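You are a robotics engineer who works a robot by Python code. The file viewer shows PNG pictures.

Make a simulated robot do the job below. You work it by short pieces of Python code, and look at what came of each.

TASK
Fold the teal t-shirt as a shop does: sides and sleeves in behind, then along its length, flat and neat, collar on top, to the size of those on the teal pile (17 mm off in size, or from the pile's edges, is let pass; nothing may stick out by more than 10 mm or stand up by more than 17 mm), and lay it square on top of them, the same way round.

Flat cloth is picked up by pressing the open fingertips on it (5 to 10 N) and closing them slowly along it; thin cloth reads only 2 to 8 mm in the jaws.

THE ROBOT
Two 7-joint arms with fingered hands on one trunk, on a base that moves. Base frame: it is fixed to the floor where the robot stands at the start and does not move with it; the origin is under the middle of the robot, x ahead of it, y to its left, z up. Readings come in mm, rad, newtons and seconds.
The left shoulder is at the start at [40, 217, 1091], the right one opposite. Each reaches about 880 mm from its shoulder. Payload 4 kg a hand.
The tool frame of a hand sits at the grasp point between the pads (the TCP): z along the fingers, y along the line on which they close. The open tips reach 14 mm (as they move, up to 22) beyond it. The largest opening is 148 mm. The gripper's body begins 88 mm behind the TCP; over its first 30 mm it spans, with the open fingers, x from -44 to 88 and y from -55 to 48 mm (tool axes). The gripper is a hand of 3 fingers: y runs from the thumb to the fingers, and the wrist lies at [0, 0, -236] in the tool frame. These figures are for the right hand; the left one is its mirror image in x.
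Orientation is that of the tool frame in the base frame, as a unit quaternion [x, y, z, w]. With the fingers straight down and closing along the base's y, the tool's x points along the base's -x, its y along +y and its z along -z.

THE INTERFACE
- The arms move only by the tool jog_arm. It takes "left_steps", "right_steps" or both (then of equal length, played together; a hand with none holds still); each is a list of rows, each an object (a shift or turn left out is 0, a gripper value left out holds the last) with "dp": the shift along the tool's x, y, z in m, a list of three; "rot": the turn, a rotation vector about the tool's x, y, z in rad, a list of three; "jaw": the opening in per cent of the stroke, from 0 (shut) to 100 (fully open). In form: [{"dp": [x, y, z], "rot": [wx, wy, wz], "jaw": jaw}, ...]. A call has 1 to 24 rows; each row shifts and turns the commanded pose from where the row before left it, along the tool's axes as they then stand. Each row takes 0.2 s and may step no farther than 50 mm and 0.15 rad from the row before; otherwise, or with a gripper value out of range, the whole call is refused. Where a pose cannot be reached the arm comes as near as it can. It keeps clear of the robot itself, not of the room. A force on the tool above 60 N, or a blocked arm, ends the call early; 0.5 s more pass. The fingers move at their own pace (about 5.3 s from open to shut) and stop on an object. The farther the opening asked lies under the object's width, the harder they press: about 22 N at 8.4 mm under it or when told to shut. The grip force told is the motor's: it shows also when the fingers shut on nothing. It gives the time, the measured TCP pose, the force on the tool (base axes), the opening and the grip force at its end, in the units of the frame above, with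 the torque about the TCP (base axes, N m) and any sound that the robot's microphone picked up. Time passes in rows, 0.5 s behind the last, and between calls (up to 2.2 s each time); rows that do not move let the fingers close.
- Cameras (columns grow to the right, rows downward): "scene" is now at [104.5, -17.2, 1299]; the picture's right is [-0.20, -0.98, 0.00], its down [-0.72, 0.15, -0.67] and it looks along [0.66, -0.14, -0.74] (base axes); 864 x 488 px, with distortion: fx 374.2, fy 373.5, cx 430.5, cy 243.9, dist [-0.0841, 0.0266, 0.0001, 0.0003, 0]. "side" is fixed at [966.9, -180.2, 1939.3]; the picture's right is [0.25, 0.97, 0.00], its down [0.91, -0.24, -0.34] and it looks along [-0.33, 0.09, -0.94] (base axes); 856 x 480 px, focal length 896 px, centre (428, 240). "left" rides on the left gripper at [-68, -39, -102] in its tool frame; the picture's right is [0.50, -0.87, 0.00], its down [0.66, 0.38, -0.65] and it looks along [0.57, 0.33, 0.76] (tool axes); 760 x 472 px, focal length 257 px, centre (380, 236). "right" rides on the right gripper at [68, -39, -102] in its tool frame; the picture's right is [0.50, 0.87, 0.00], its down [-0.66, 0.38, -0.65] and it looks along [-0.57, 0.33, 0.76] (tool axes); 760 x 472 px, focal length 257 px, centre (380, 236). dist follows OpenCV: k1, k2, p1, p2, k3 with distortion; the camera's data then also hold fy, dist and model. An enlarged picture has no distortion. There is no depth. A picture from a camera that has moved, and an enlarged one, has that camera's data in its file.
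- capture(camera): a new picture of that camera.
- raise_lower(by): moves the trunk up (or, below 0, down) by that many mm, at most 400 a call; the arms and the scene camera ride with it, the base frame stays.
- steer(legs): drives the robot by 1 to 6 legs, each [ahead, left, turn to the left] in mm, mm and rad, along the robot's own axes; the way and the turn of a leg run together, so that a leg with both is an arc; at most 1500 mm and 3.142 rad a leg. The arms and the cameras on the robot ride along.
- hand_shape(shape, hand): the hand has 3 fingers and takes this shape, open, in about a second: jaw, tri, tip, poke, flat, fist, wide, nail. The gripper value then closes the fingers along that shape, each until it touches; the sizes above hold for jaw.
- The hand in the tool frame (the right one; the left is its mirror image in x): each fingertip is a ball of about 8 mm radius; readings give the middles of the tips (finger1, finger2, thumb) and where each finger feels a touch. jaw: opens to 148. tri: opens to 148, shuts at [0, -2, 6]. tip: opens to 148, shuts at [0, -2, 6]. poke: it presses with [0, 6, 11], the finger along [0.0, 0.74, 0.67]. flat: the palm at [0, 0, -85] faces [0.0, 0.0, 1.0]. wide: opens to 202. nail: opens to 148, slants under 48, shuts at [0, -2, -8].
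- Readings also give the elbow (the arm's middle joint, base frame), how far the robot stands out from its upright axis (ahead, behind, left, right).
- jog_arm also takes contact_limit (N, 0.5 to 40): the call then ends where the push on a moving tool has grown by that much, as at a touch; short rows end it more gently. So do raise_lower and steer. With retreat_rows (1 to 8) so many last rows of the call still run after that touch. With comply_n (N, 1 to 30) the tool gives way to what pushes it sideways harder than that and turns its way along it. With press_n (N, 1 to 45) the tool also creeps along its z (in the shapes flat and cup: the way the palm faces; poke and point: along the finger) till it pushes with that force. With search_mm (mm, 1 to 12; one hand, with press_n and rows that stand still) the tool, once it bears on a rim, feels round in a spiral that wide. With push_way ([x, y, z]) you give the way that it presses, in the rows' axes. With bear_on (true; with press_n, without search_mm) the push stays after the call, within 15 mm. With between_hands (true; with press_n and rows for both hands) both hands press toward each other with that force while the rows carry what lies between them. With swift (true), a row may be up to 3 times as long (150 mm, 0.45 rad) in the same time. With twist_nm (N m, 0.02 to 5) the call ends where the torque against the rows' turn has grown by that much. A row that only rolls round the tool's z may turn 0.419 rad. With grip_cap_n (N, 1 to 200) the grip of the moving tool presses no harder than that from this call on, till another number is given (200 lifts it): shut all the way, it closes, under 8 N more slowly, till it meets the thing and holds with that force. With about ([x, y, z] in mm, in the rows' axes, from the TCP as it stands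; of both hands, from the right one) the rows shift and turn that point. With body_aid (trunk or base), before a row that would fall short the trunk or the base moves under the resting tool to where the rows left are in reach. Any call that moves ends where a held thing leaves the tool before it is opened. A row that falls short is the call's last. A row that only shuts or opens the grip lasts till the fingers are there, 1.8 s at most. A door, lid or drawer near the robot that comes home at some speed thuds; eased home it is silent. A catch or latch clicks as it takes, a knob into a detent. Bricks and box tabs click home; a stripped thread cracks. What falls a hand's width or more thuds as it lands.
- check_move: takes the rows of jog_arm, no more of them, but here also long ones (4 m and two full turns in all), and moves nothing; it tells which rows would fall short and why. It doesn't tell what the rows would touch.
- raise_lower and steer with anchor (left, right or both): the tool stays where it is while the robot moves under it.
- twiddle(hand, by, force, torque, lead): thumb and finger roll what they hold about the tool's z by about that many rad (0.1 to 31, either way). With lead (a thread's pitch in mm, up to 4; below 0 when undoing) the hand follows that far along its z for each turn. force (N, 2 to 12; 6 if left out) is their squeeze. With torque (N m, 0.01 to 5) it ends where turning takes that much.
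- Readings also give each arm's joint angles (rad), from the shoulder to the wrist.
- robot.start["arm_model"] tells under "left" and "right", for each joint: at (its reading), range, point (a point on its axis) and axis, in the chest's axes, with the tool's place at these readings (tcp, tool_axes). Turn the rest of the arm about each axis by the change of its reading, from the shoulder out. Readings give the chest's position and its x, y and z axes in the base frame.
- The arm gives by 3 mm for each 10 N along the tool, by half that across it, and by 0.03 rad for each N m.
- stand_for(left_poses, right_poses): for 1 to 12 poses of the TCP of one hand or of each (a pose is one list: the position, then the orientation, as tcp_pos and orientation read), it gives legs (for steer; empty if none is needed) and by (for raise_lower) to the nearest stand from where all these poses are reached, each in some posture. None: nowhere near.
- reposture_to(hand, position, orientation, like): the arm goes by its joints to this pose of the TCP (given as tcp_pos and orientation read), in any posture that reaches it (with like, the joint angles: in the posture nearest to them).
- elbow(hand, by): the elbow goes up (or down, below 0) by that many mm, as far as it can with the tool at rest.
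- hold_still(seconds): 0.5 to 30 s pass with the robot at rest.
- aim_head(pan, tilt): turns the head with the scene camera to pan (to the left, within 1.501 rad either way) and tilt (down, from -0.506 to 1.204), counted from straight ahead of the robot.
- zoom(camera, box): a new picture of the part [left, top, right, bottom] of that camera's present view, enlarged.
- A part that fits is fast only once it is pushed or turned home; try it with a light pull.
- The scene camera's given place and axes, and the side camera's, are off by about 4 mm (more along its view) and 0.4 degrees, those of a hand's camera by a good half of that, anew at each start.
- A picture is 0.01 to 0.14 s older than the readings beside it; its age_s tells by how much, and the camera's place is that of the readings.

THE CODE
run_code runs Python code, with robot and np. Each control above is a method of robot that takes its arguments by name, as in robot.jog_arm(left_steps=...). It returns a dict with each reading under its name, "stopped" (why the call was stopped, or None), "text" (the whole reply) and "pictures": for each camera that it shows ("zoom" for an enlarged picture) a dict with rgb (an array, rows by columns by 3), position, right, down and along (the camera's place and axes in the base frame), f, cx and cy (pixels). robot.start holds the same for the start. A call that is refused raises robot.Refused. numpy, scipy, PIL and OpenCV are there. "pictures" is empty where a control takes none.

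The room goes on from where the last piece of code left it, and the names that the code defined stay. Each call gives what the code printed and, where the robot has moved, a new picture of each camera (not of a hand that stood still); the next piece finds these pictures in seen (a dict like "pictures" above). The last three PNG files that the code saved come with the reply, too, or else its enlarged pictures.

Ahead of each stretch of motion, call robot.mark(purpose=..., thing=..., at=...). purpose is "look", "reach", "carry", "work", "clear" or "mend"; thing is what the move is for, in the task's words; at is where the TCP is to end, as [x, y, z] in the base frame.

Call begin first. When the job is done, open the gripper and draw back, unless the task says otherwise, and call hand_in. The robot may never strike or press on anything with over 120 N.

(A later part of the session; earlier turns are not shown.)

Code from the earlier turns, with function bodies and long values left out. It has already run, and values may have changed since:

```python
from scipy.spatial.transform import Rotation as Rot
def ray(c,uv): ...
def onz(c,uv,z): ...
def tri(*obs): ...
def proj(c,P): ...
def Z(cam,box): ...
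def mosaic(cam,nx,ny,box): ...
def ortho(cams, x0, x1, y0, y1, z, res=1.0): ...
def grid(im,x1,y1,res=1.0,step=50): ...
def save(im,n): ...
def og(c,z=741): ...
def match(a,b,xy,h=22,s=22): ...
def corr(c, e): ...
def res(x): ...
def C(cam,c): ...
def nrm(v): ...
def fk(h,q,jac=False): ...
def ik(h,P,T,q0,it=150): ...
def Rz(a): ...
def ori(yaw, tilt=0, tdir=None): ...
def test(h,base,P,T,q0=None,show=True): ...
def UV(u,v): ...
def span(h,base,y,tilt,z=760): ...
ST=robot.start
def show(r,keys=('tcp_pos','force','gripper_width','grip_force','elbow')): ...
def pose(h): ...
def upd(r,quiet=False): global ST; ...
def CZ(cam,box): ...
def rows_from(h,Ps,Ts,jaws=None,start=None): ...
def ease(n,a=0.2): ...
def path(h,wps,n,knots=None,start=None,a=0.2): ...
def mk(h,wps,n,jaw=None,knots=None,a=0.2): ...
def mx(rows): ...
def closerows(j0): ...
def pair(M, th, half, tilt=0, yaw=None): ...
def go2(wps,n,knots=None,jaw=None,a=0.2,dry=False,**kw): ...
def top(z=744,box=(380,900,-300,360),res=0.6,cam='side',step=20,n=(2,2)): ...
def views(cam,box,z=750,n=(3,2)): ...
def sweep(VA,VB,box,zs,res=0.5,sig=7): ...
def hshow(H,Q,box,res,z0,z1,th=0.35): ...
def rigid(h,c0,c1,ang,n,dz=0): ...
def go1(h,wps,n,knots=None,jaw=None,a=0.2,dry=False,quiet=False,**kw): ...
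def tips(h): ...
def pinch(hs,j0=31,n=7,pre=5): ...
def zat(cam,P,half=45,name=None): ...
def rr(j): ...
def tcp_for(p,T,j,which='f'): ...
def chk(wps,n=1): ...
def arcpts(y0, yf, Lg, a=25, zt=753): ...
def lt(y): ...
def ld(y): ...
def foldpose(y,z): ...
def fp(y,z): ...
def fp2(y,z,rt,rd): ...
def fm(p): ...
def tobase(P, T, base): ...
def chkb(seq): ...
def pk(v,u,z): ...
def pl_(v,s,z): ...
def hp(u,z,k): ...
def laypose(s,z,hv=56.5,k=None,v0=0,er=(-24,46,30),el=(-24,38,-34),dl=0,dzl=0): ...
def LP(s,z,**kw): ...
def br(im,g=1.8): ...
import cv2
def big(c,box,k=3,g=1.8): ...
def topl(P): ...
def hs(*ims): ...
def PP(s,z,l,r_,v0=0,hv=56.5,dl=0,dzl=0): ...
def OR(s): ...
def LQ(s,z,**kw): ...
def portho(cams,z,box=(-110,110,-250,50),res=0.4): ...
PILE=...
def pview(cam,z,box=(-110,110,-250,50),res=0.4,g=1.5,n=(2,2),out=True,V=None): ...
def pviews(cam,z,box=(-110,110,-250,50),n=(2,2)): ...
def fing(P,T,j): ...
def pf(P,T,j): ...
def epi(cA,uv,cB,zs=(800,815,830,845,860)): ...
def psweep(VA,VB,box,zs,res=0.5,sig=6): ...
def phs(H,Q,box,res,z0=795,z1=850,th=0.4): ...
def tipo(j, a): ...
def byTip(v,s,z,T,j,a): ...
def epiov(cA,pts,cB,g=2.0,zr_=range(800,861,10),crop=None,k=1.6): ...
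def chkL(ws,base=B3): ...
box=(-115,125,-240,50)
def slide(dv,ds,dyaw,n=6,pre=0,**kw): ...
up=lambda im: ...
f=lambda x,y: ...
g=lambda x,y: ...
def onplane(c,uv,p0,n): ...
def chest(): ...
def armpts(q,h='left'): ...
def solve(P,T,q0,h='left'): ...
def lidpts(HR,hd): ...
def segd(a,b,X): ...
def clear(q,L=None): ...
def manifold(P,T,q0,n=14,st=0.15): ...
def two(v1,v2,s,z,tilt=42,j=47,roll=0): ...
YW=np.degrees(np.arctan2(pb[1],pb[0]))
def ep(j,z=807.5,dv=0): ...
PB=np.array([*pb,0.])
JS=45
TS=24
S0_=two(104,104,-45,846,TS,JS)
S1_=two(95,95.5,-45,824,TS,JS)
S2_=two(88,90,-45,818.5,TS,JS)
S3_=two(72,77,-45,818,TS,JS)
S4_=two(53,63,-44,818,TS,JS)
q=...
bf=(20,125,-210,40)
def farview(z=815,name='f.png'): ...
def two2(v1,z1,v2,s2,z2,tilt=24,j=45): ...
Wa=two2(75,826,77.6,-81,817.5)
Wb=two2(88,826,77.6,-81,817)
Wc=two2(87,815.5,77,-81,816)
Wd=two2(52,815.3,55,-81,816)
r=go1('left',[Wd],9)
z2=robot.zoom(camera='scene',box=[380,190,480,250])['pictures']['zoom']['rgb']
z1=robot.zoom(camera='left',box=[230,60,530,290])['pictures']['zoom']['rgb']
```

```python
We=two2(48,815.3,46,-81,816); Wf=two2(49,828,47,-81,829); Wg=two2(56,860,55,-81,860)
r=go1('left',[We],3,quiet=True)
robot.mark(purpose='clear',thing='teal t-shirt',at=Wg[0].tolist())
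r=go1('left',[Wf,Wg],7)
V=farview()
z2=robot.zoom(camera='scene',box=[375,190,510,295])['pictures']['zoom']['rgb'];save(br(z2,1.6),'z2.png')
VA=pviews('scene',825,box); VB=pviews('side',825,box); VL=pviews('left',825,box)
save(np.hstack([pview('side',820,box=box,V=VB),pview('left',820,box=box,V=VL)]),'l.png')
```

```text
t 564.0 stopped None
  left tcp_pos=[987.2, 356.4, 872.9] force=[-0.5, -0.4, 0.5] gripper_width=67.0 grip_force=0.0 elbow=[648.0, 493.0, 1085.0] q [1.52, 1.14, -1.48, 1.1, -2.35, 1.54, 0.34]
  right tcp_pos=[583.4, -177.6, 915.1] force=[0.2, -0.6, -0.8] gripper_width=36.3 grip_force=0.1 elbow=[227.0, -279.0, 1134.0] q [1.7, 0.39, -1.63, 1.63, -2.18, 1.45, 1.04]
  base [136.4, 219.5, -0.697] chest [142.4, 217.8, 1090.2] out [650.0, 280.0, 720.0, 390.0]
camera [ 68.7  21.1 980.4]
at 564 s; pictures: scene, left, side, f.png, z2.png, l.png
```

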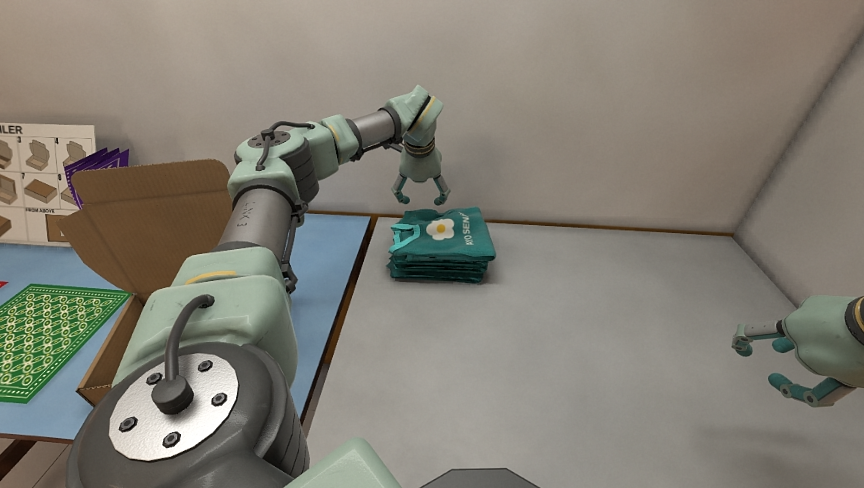

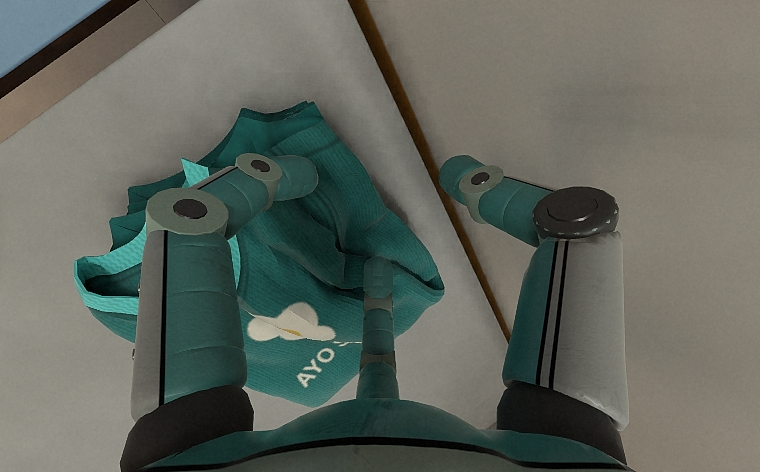

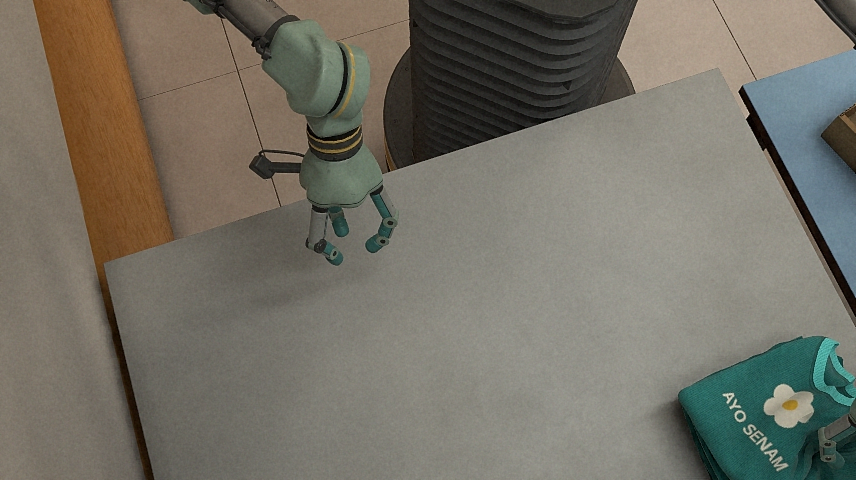

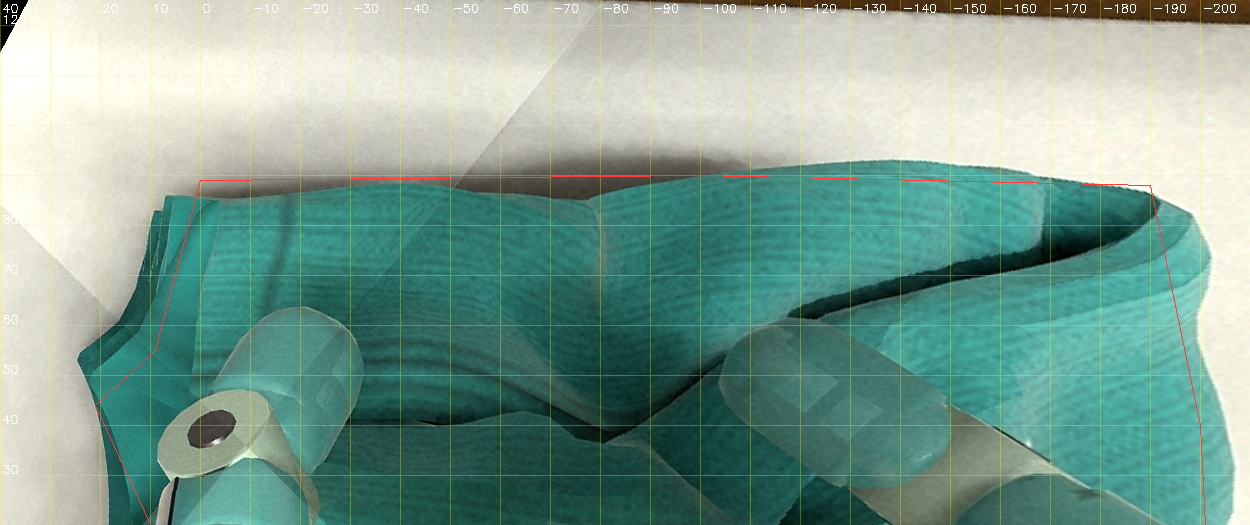

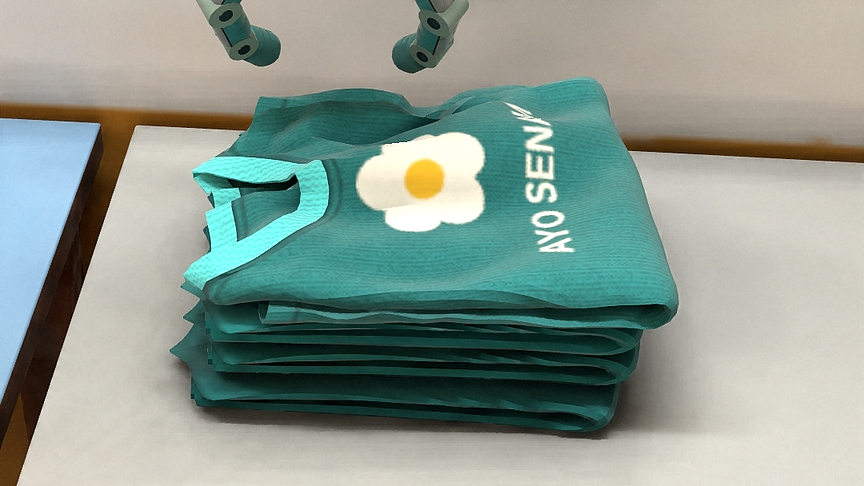

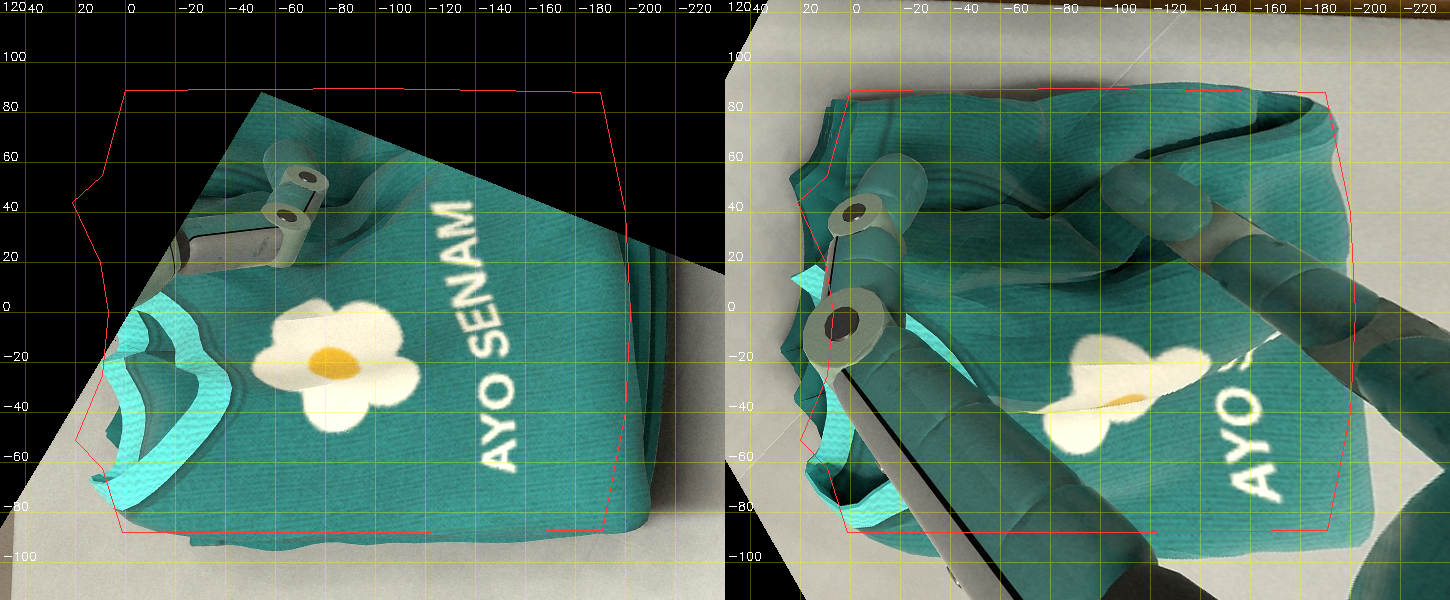

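```python
cA=CZ('scene',[392,198,462,238]); cL=CZ('left',[230,130,430,330]); cB=zat('side',pl_(20,-60,825),55)
save(br(cA['rgb'],2.0),'z1.png'); save(br(cL['rgb'],2.2),'z2.png'); save(br(cB['rgb'],1.8),'z3.png')
```

```text
at 564 s; pictures: z1.png, z2.png, z3.png
```

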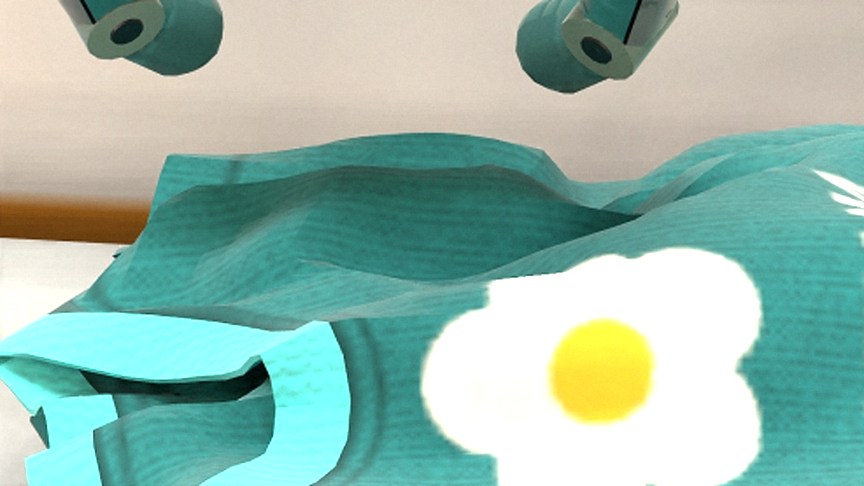

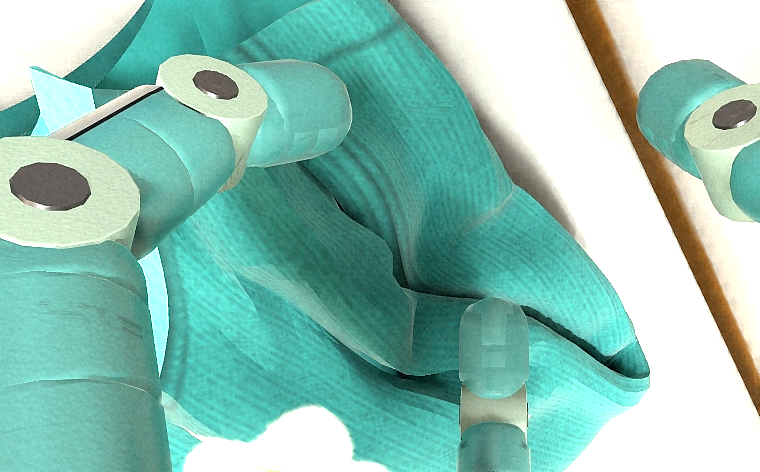

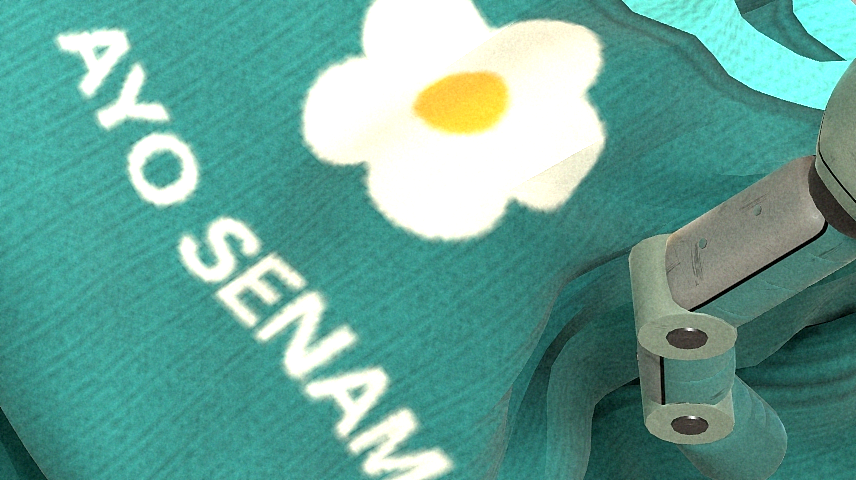

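```python
def onv(c,uv,v): return topl(onplane(c,uv,pl_(v,0,0),PB))
for nm,uv,vs in (('top crest',(195,187),(35,42)),('top crest',(330,168),(38,44)),('top crest',(500,167),(38,44)),('top crest',(570,200),(38,44)),('valley',(420,283),(15,25)),('flap',(170,156),(80,85)),('flap',(420,133),(65,80)),('flap',(590,183),(70,83)),('flap rear',(700,146),(65,80)),('flower top',(680,248),(0,8)),('collar tip',(0,355),(18,22))):
    print(nm,uv,[onv(cA,uv,v).tolist() for v in vs])
for uv in ((300,165),(337,200),(385,240),(410,290),(413,375),(300,310),(220,250),(470,297),(560,340),(610,370)):
    print(uv,[topl(onz(cL,uv,z)).tolist() for z in (820,835)])
zs2=np.arange(798,866,1.0)
H1,Q1=psweep(VA,VB,box,zs2,res=0.4,sig=8); H2,Q2=psweep(VA,VL,box,zs2,res=0.4,sig=8)
save(np.hstack([phs(H1,Q1,box,0.4,z1=865),phs(H2,Q2,box,0.4,z1=865)]),'h.png')
```

```text
top crest (195, 187) [[35.0, -13.2, 837.9], [42.0, -12.4, 833.3]]
top crest (330, 168) [[38.0, -38.6, 841.0], [44.0, -38.2, 837.1]]
top crest (500, 167) [[38.0, -70.8, 842.3], [44.0, -70.6, 838.3]]
top crest (570, 200) [[38.0, -84.1, 835.2], [44.0, -84.1, 831.2]]
valley (420, 283) [[15.0, -56.7, 831.2], [25.0, -56.2, 824.2]]
flap (170, 156) [[80.0, -3.6, 815.1], [85.0, -3.0, 811.9]]
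flap (420, 133) [[65.0, -54.4, 831.9], [80.0, -53.6, 822.1]]
flap (590, 183) [[70.0, -87.7, 818.0], [83.0, -87.7, 809.3]]
flap rear (700, 146) [[65.0, -108.9, 830.6], [80.0, -109.3, 820.8]]
flower top (680, 248) [[-0.0, -104.5, 850.9], [8.0, -104.7, 845.4]]
collar tip (0, 355) [[18.0, 23.4, 809.8], [22.0, 24.1, 806.9]]
(300, 165) [[41.3, -28.9, 820.0], [43.8, -24.2, 835.0]]
(337, 200) [[41.9, -42.8, 820.0], [44.4, -36.9, 835.0]]
(385, 240) [[43.9, -61.8, 820.0], [46.2, -54.0, 835.0]]
(410, 290) [[38.8, -80.9, 820.0], [41.6, -71.3, 835.0]]
(413, 375) [[19.2, -108.3, 820.0], [23.8, -96.2, 835.0]]
(300, 310) [[11.3, -62.4, 820.0], [16.7, -54.6, 835.0]]
(220, 250) [[9.8, -33.3, 820.0], [15.3, -28.2, 835.0]]
(470, 297) [[51.3, -97.5, 820.0], [52.9, -86.4, 835.0]]
(560, 340) [[65.3, -138.4, 820.0], [65.6, -123.4, 835.0]]
(610, 370) [[73.1, -168.2, 820.0], [72.7, -150.5, 835.0]]
at 564 s; pictures: h.png
```

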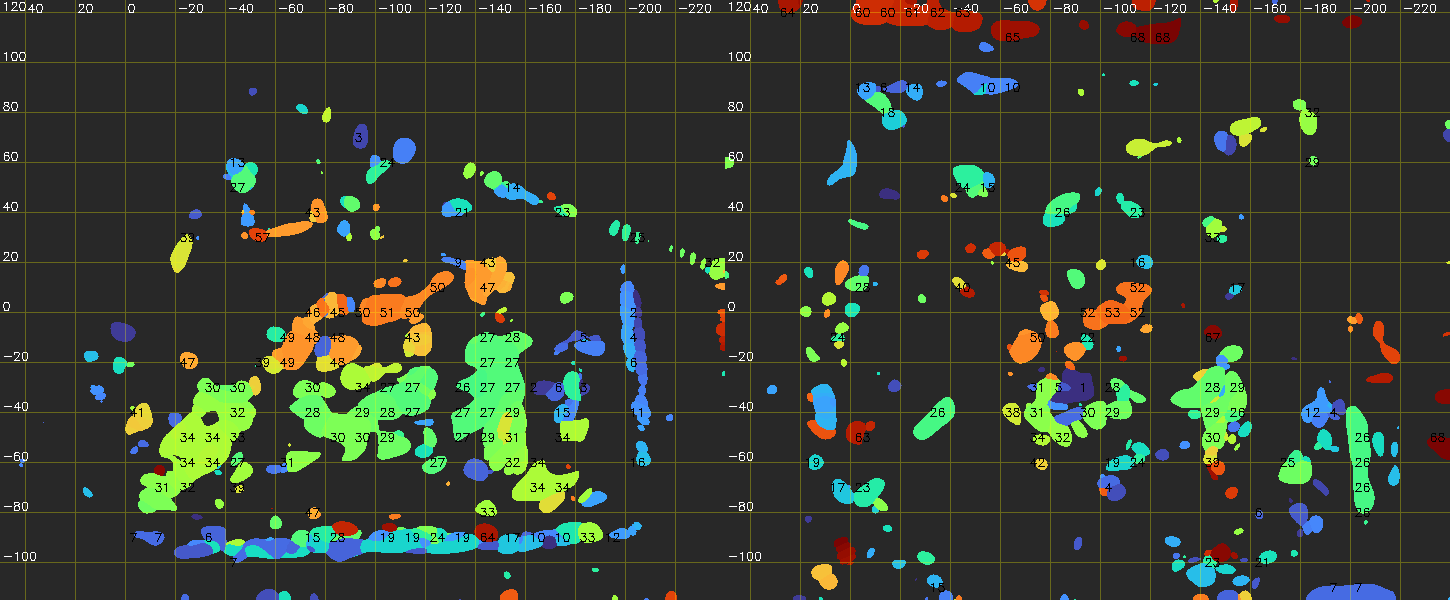

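```python
Tq=ori(YW,4,YW); SQ=-44
def tq(vt,z,j): return tcp_for(pl_(vt,SQ,z),Tq,j,'t')
robot.mark(purpose='reach',thing='teal t-shirt',at=tq(45,830,3).tolist())
r=go1('left',[(tq(60,862,24),Tq),(tq(57,830.5,24),Tq)],12,jaw=[41.5,38,34.5,31,27.5]+[24]*7,quiet=True)
print([topl(t) for t in tips('left')],r['left_force'])
z0=robot.zoom(camera='left',box=[280,130,480,290])['pictures']['zoom']['rgb']
js=[21,18,15,12,9,0,0,0]
rows=rows_from('left',[tq(45+12*(max(j,3)-3)/21,830,max(j,3)) for j in js],[Tq]*len(js),js)
r=upd(robot.jog_arm(left_steps=rows))
print([topl(t) for t in tips('left')])
z1=robot.zoom(camera='left',box=[280,130,480,290])['pictures']['zoom']['rgb']; save(np.hstack([br(z0,2.0),br(z1,2.0)]),'z1.png')
cA=CZ('scene',[392,198,462,238]); save(br(cA['rgb'],2.0),'z2.png')
```

```text
[array([ 19.5, -21.6, 828.7]), array([ 19.7, -66.8, 828.4]), array([ 57.9, -44. , 830.7])] [0.3, -0.3, 1.2]
t 568.9 stopped None
  left tcp_pos=[950.0, 353.1, 834.9] force=[-0.2, 0.1, 0.7] gripper_width=17.1 grip_force=21.5 elbow=[664.0, 441.0, 1081.1] q [1.52, 1.0, -1.54, 0.73, -2.18, 1.79, -0.01]
  right tcp_pos=[583.4, -177.7, 915.1] force=[0.5, -0.5, -0.9] gripper_width=36.3 grip_force=0.1 elbow=[227.0, -279.0, 1134.0] q [1.7, 0.39, -1.63, 1.63, -2.18, 1.45, 1.04]
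  base [136.4, 219.5, -0.697] chest [142.5, 217.6, 1090.2] out [650.0, 280.0, 720.0, 390.0]
[array([ 30. , -36.7, 833.1]), array([ 31.6, -51.5, 834. ]), array([ 45. , -44.5, 832.8])]
at 569 s; pictures: scene, left, side, z1.png, z2.png
```

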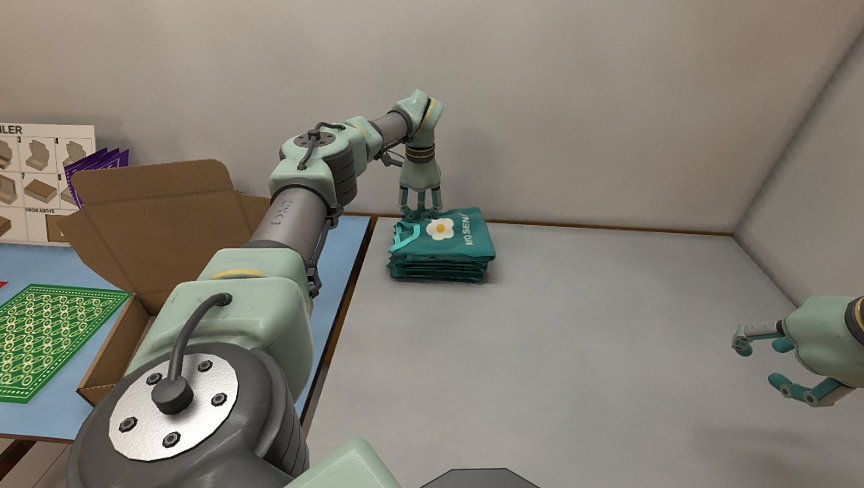

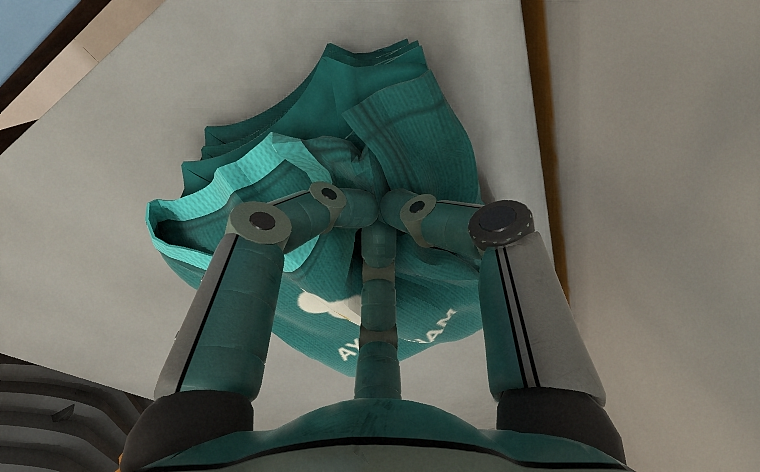

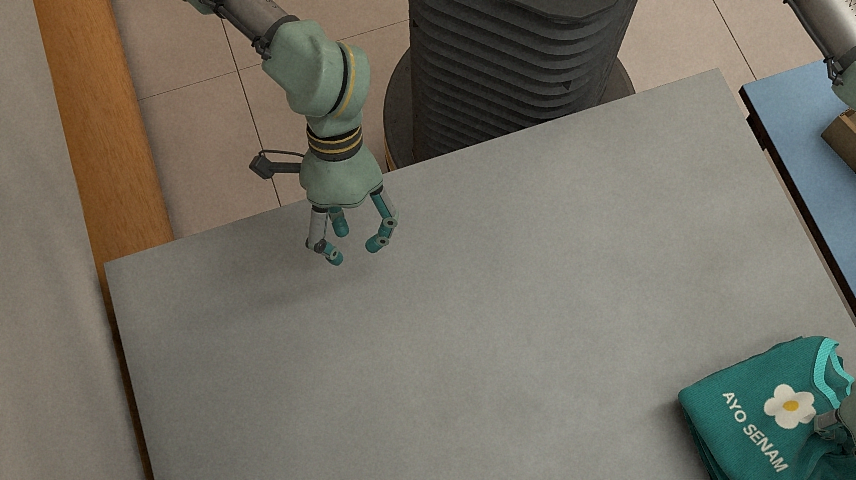

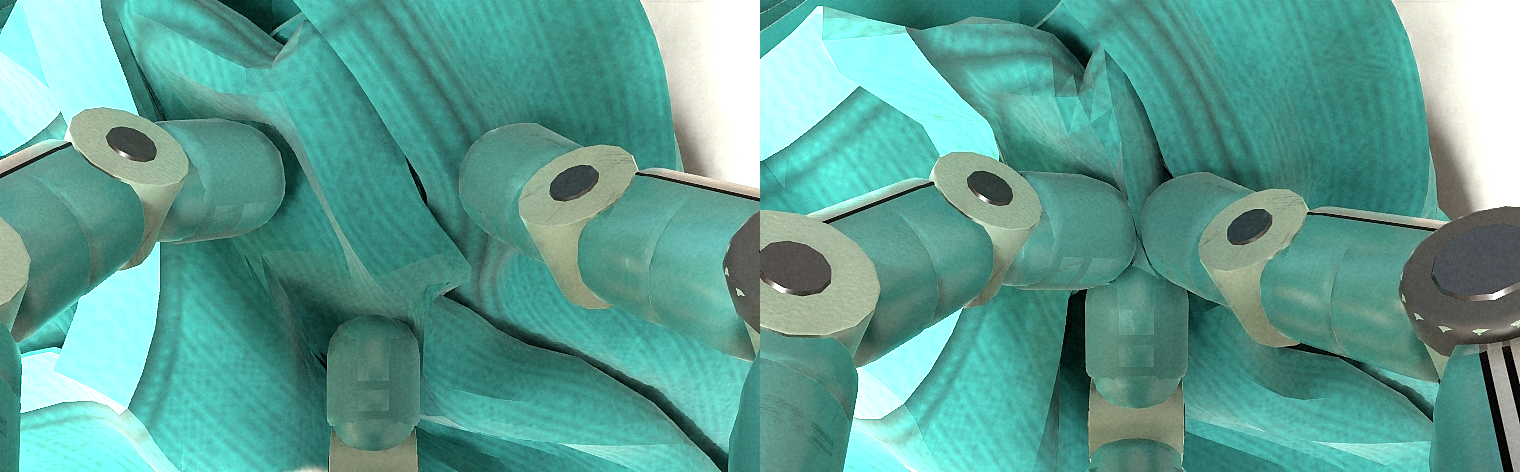

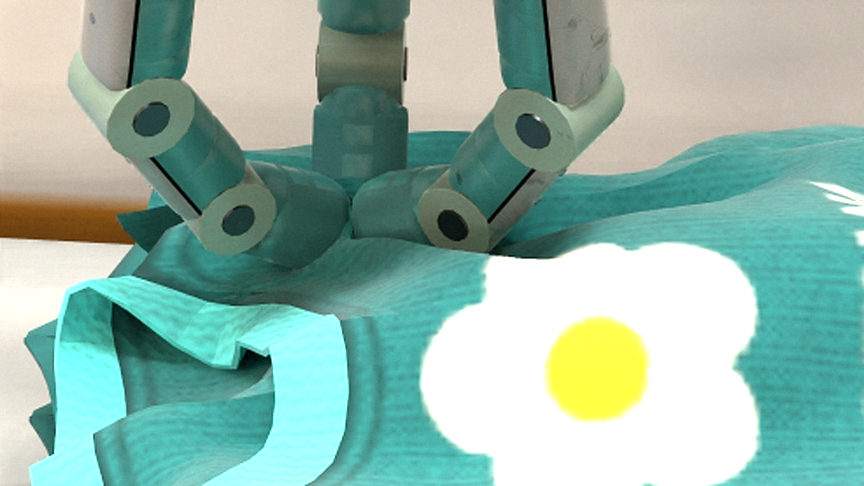

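```python
P0,T0=pose('left'); print(topl(P0))
robot.mark(purpose='work',thing='teal t-shirt',at=pl_(82,-40,840).tolist())
r=go1('left',[(pl_(38,-44,843),Tq),(pl_(50,-43,847),ori(YW,6,YW)),(pl_(68,-41,846),ori(YW,10,YW))],10)
print([topl(t) for t in tips('left')])
cA=CZ('scene',[375,190,510,266]); save(br(cA['rgb'],1.8),'z2.png')
VB=pviews('side',825,box); VL=pviews('left',825,box)
save(np.hstack([pview('side',820,box=box,V=VB),pview('left',820,box=box,V=VL,g=1.9)]),'l.png')
```

```text
[ 34.3 -44.4 834.9]
t 571.5 stopped None
  left tcp_pos=[983.4, 360.9, 846.2] force=[-0.3, 0.2, 0.9] gripper_width=17.1 grip_force=22.4 elbow=[667.0, 427.0, 1084.0] q [1.54, 0.96, -1.52, 0.62, -2.2, 1.69, -0.02]
  right tcp_pos=[583.4, -177.7, 915.1] force=[0.5, -0.5, -1.0] gripper_width=36.3 grip_force=0.1 elbow=[227.0, -279.0, 1134.0] q [1.7, 0.39, -1.63, 1.63, -2.18, 1.45, 1.04]
  base [136.4, 219.5, -0.697] chest [142.6, 217.5, 1090.2] out [650.0, 280.0, 740.0, 390.0]
[array([ 64.3, -33.1, 844. ]), array([ 65.9, -47.9, 845. ]), array([ 79.3, -40.8, 845.3])]
at 572 s; pictures: scene, left, side, z2.png, l.png
```

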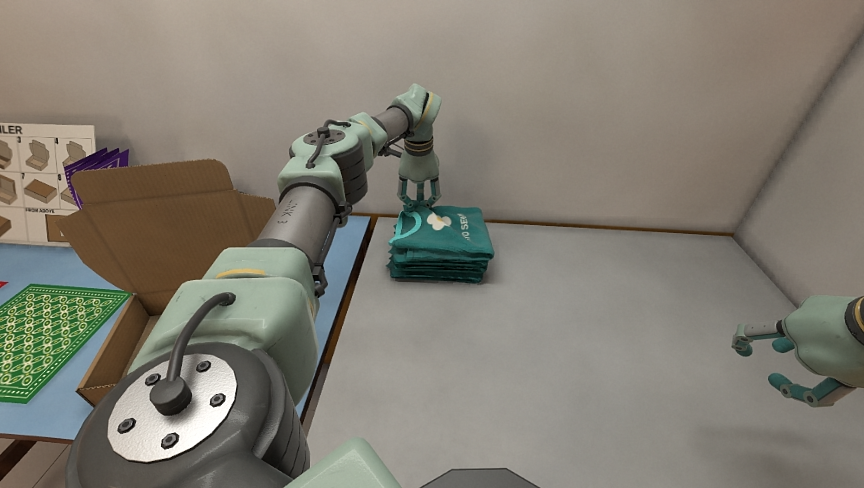

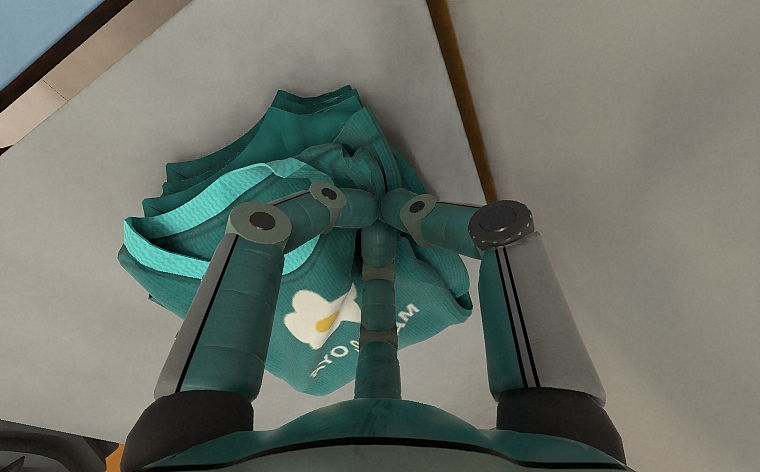

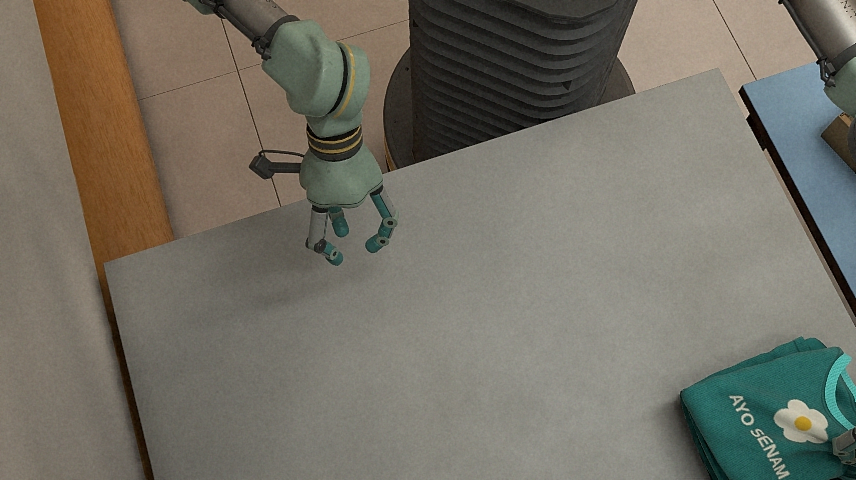

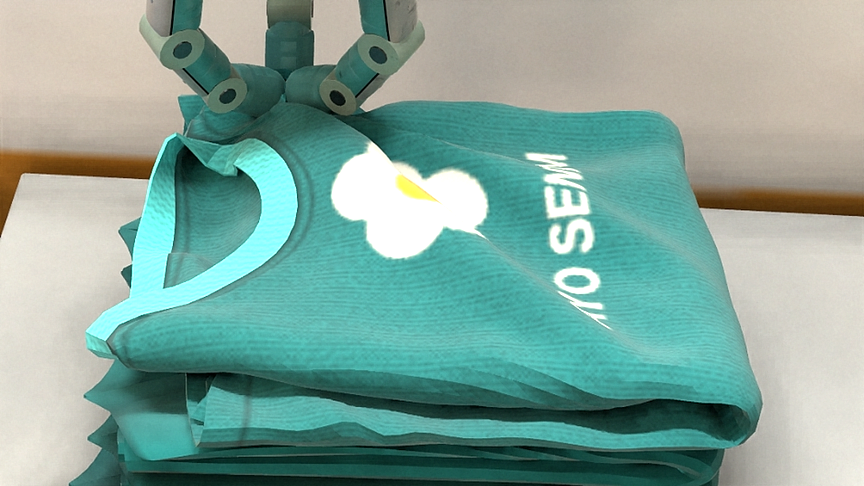

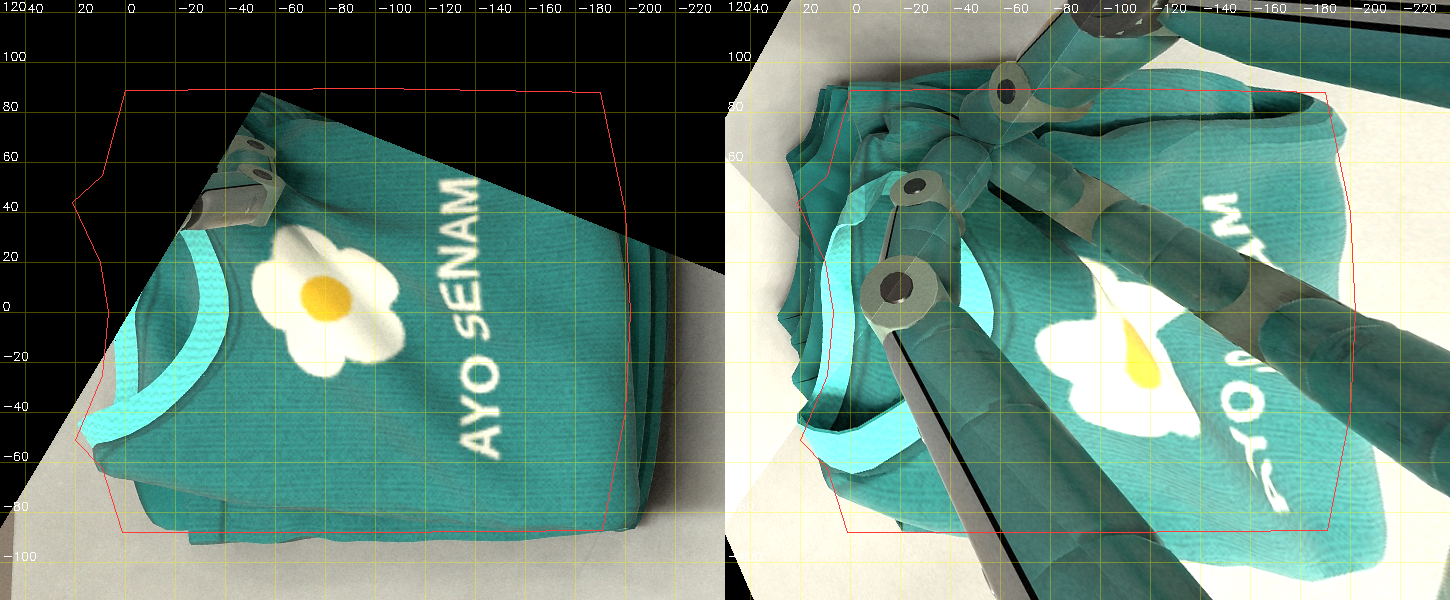

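```python
Tr=ori(YW,10,YW)
robot.mark(purpose='clear',thing='teal t-shirt',at=pl_(55,-45,880).tolist())
Ps=[pl_(68,-41,843),pl_(67,-41,839),pl_(66,-41,836)]+[pl_(66,-41,z) for z in (836,836,836,836,836,836,836,836,837)]+[pl_(65,-41,843),pl_(63,-41,854),pl_(58,-42,868),pl_(52,-42,880),pl_(50,-42,884)]
js=[0,0,0,6,9.5,13,16.5,20,23.5,27,30,30,33,36.5,40,43.5,47]
rows=rows_from('left',Ps,[Tr]*len(Ps),js); print(robot.check_move(left_steps=rows)['text'][:25])
r=upd(robot.jog_arm(left_steps=rows))
cA=CZ('scene',[375,190,510,266]); save(br(cA['rgb'],1.8),'z2.png')
VA=pviews('scene',825,box); VB=pviews('side',825,box); VL=pviews('left',825,box)
save(np.hstack([pview('side',820,box=box,V=VB),pview('left',820,box=box,V=VL,g=1.7)]),'l.png')
H1,Q1=psweep(VA,VB,box,zs2,res=0.4,sig=8); H2,Q2=psweep(VA,VL,box,zs2,res=0.4,sig=8)
save(np.hstack([phs(H1,Q1,box,0.4),phs(H2,Q2,box,0.4)]),'h.png')
```

```text
every row is in reach
lef
t 576.3 stopped None
  left tcp_pos=[964.7, 357.7, 883.4] force=[0.4, 0.0, 0.5] gripper_width=68.8 grip_force=0.1 elbow=[659.0, 459.0, 1102.0] q [1.62, 1.04, -1.55, 0.85, -2.26, 1.79, 0.06]
  right tcp_pos=[583.4, -177.7, 915.2] force=[0.5, -0.5, -0.8] gripper_width=36.3 grip_force=0.1 elbow=[227.0, -279.0, 1134.0] q [1.7, 0.39, -1.63, 1.63, -2.18, 1.45, 1.04]
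  base [136.4, 219.5, -0.697] chest [142.4, 217.8, 1090.2] out [650.0, 280.0, 720.0, 390.0]
at 576 s; pictures: scene, left, side, z2.png, l.png, h.png
```

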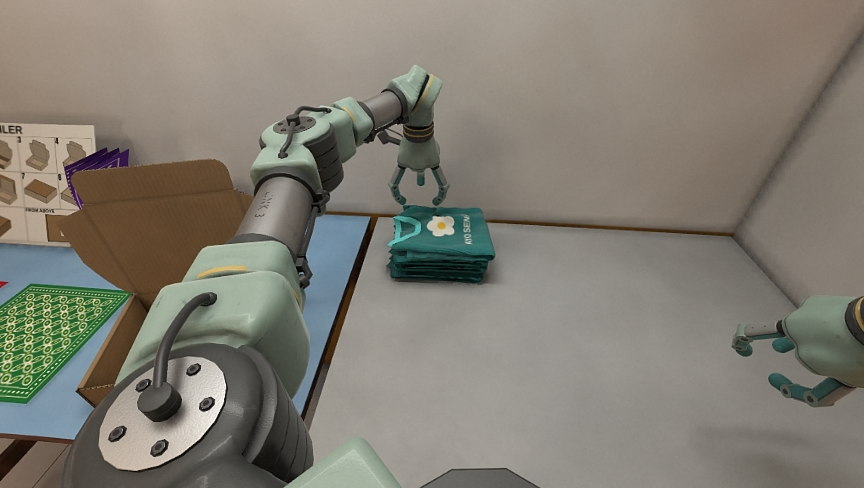

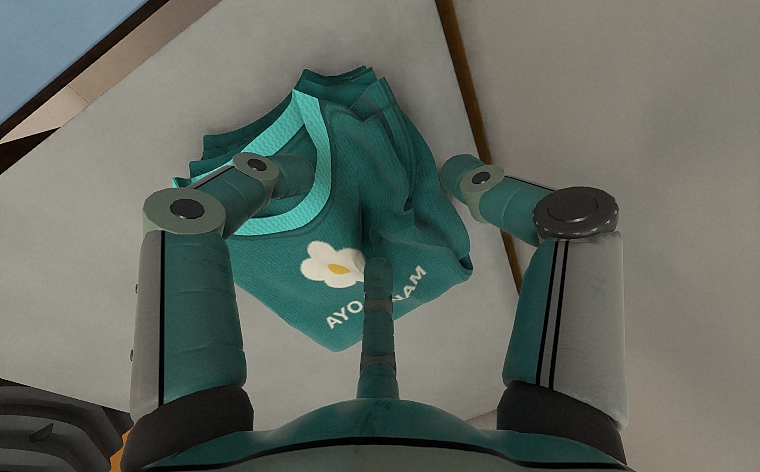

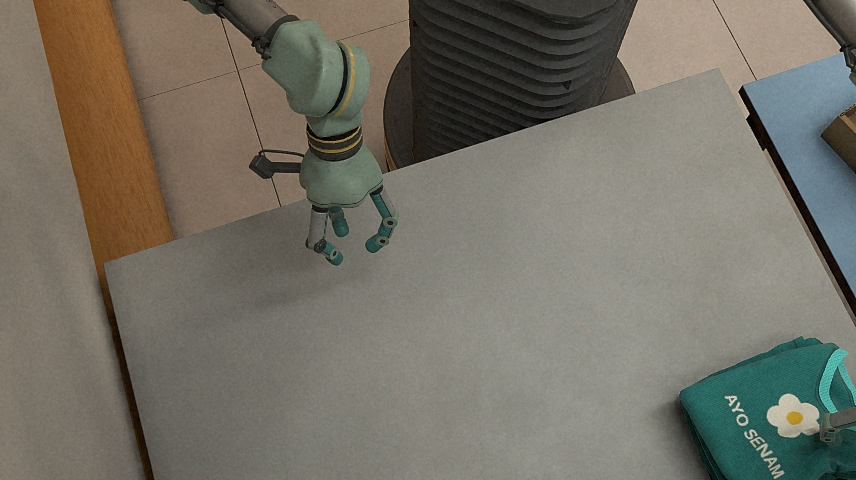

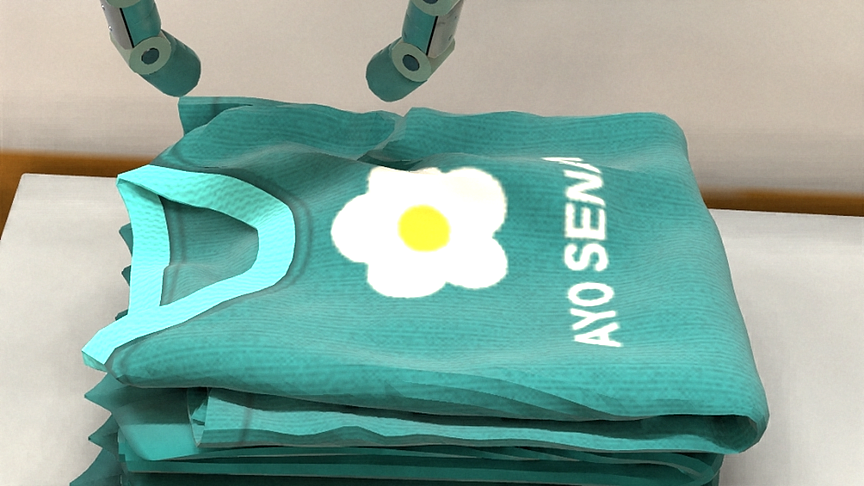

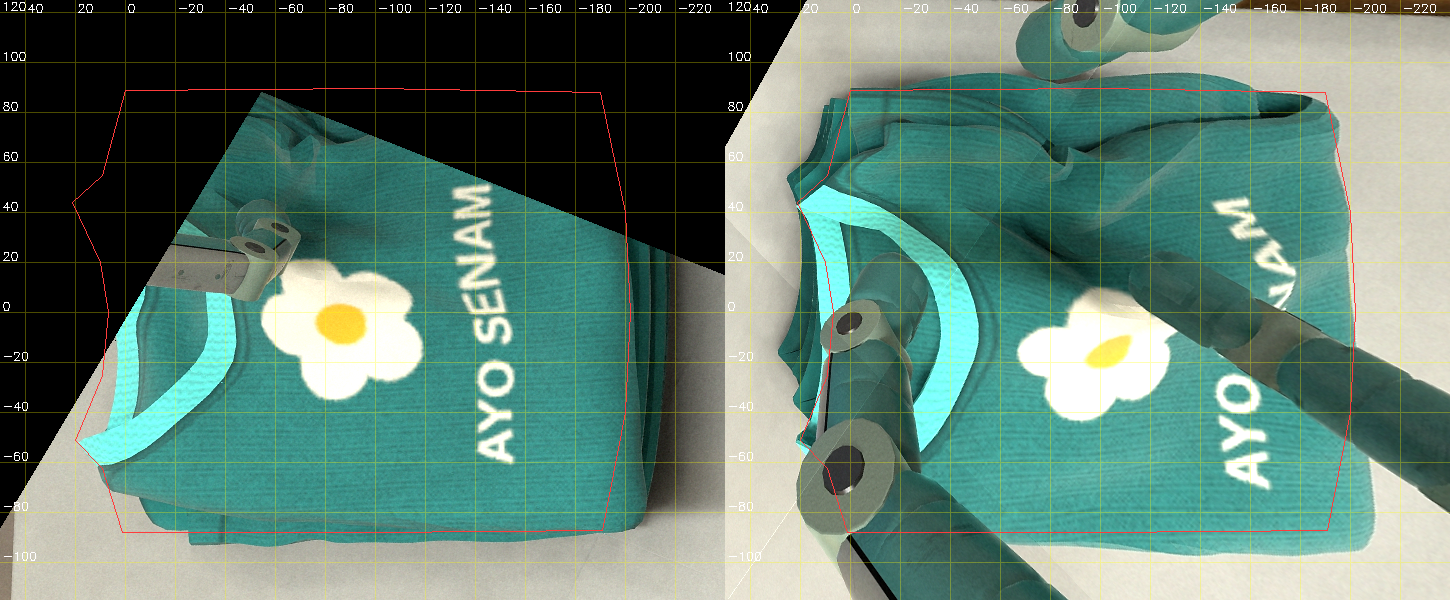

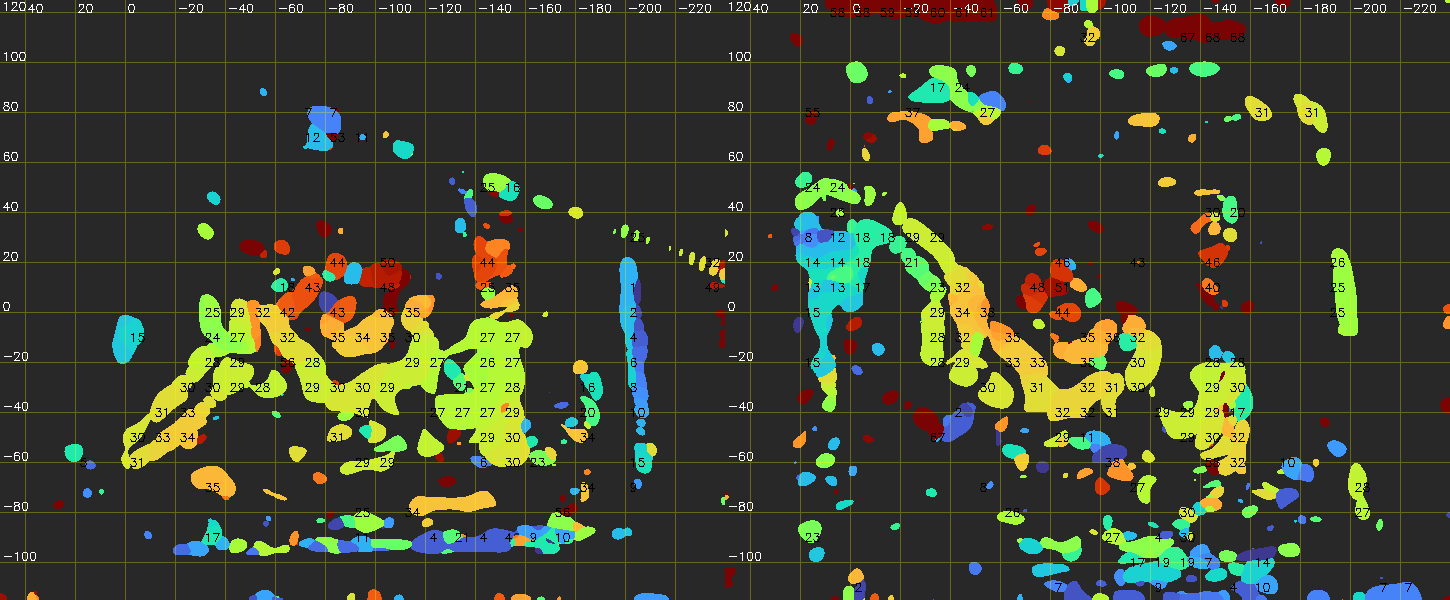

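```python
cL=CZ('left',[310,55,460,175]); save(br(cL['rgb'],2.1),'z1.png')
V=farview(820)
cA2=CZ('scene',[392,198,452,232]); save(br(cA2['rgb'],2.0),'z2.png')
```

```text
camera [ 70.6  25.  989.2]
at 576 s; pictures: z1.png, f.png, z2.png
```

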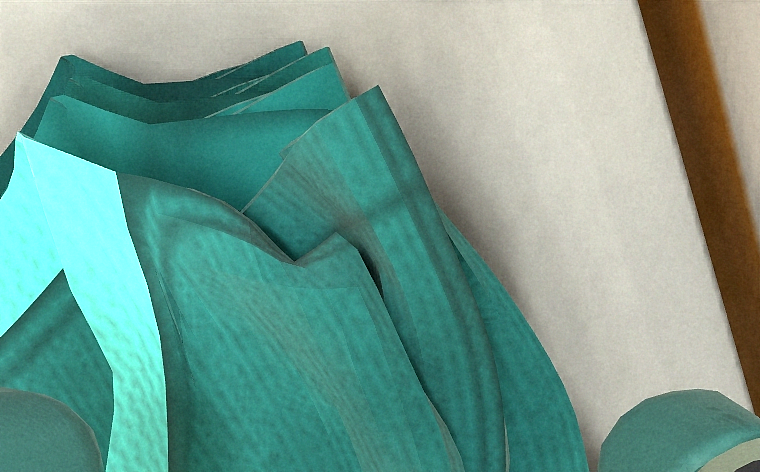

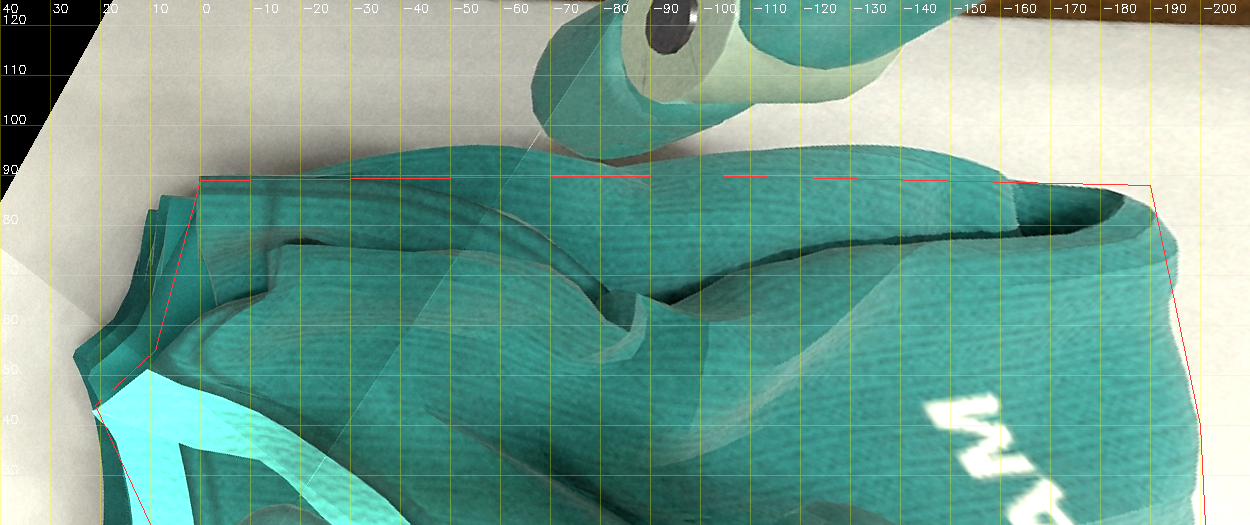

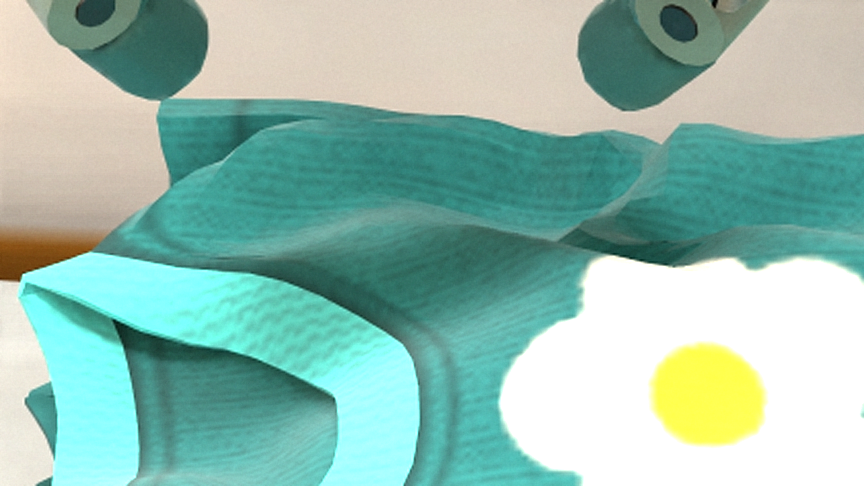

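```python
robot.mark(purpose='mend',thing='teal t-shirt',at=pl_(100,-35,835).tolist())
r=upd(robot.hand_shape(shape='poke',hand='left'))
print(r['left_fingertips'],[topl(t) for t in tips('left')])
cA2=CZ('scene',[365,140,485,240]); save(br(cA2['rgb'],1.6),'z2.png')
```

```text
t 577.9 stopped None
  left tcp_pos=[964.6, 357.5, 883.5] force=[0.4, 0.3, 0.2] gripper_width=0.0 grip_force=0.0 elbow=[659.0, 459.0, 1103.1] q [1.62, 1.04, -1.55, 0.84, -2.26, 1.79, 0.06]
  right tcp_pos=[583.4, -177.6, 915.1] force=[0.1, -0.7, -1.0] gripper_width=36.3 grip_force=0.1 elbow=[227.0, -279.0, 1134.0] q [1.7, 0.39, -1.63, 1.63, -2.18, 1.45, 1.04]
  base [136.4, 219.5, -0.697] chest [142.5, 217.7, 1090.2] out [650.0, 280.0, 720.0, 390.0]
[[-14.9, 8.6, -30.0], [16.0, 7.6, -30.0], [-0.4, 4.1, 3.6]] [array([ 35.6, -26.9, 911.5]), array([ 36.6, -57.9, 911.7]), array([ 46. , -41.4, 879.2])]
at 578 s; pictures: scene, left, side, z2.png
```

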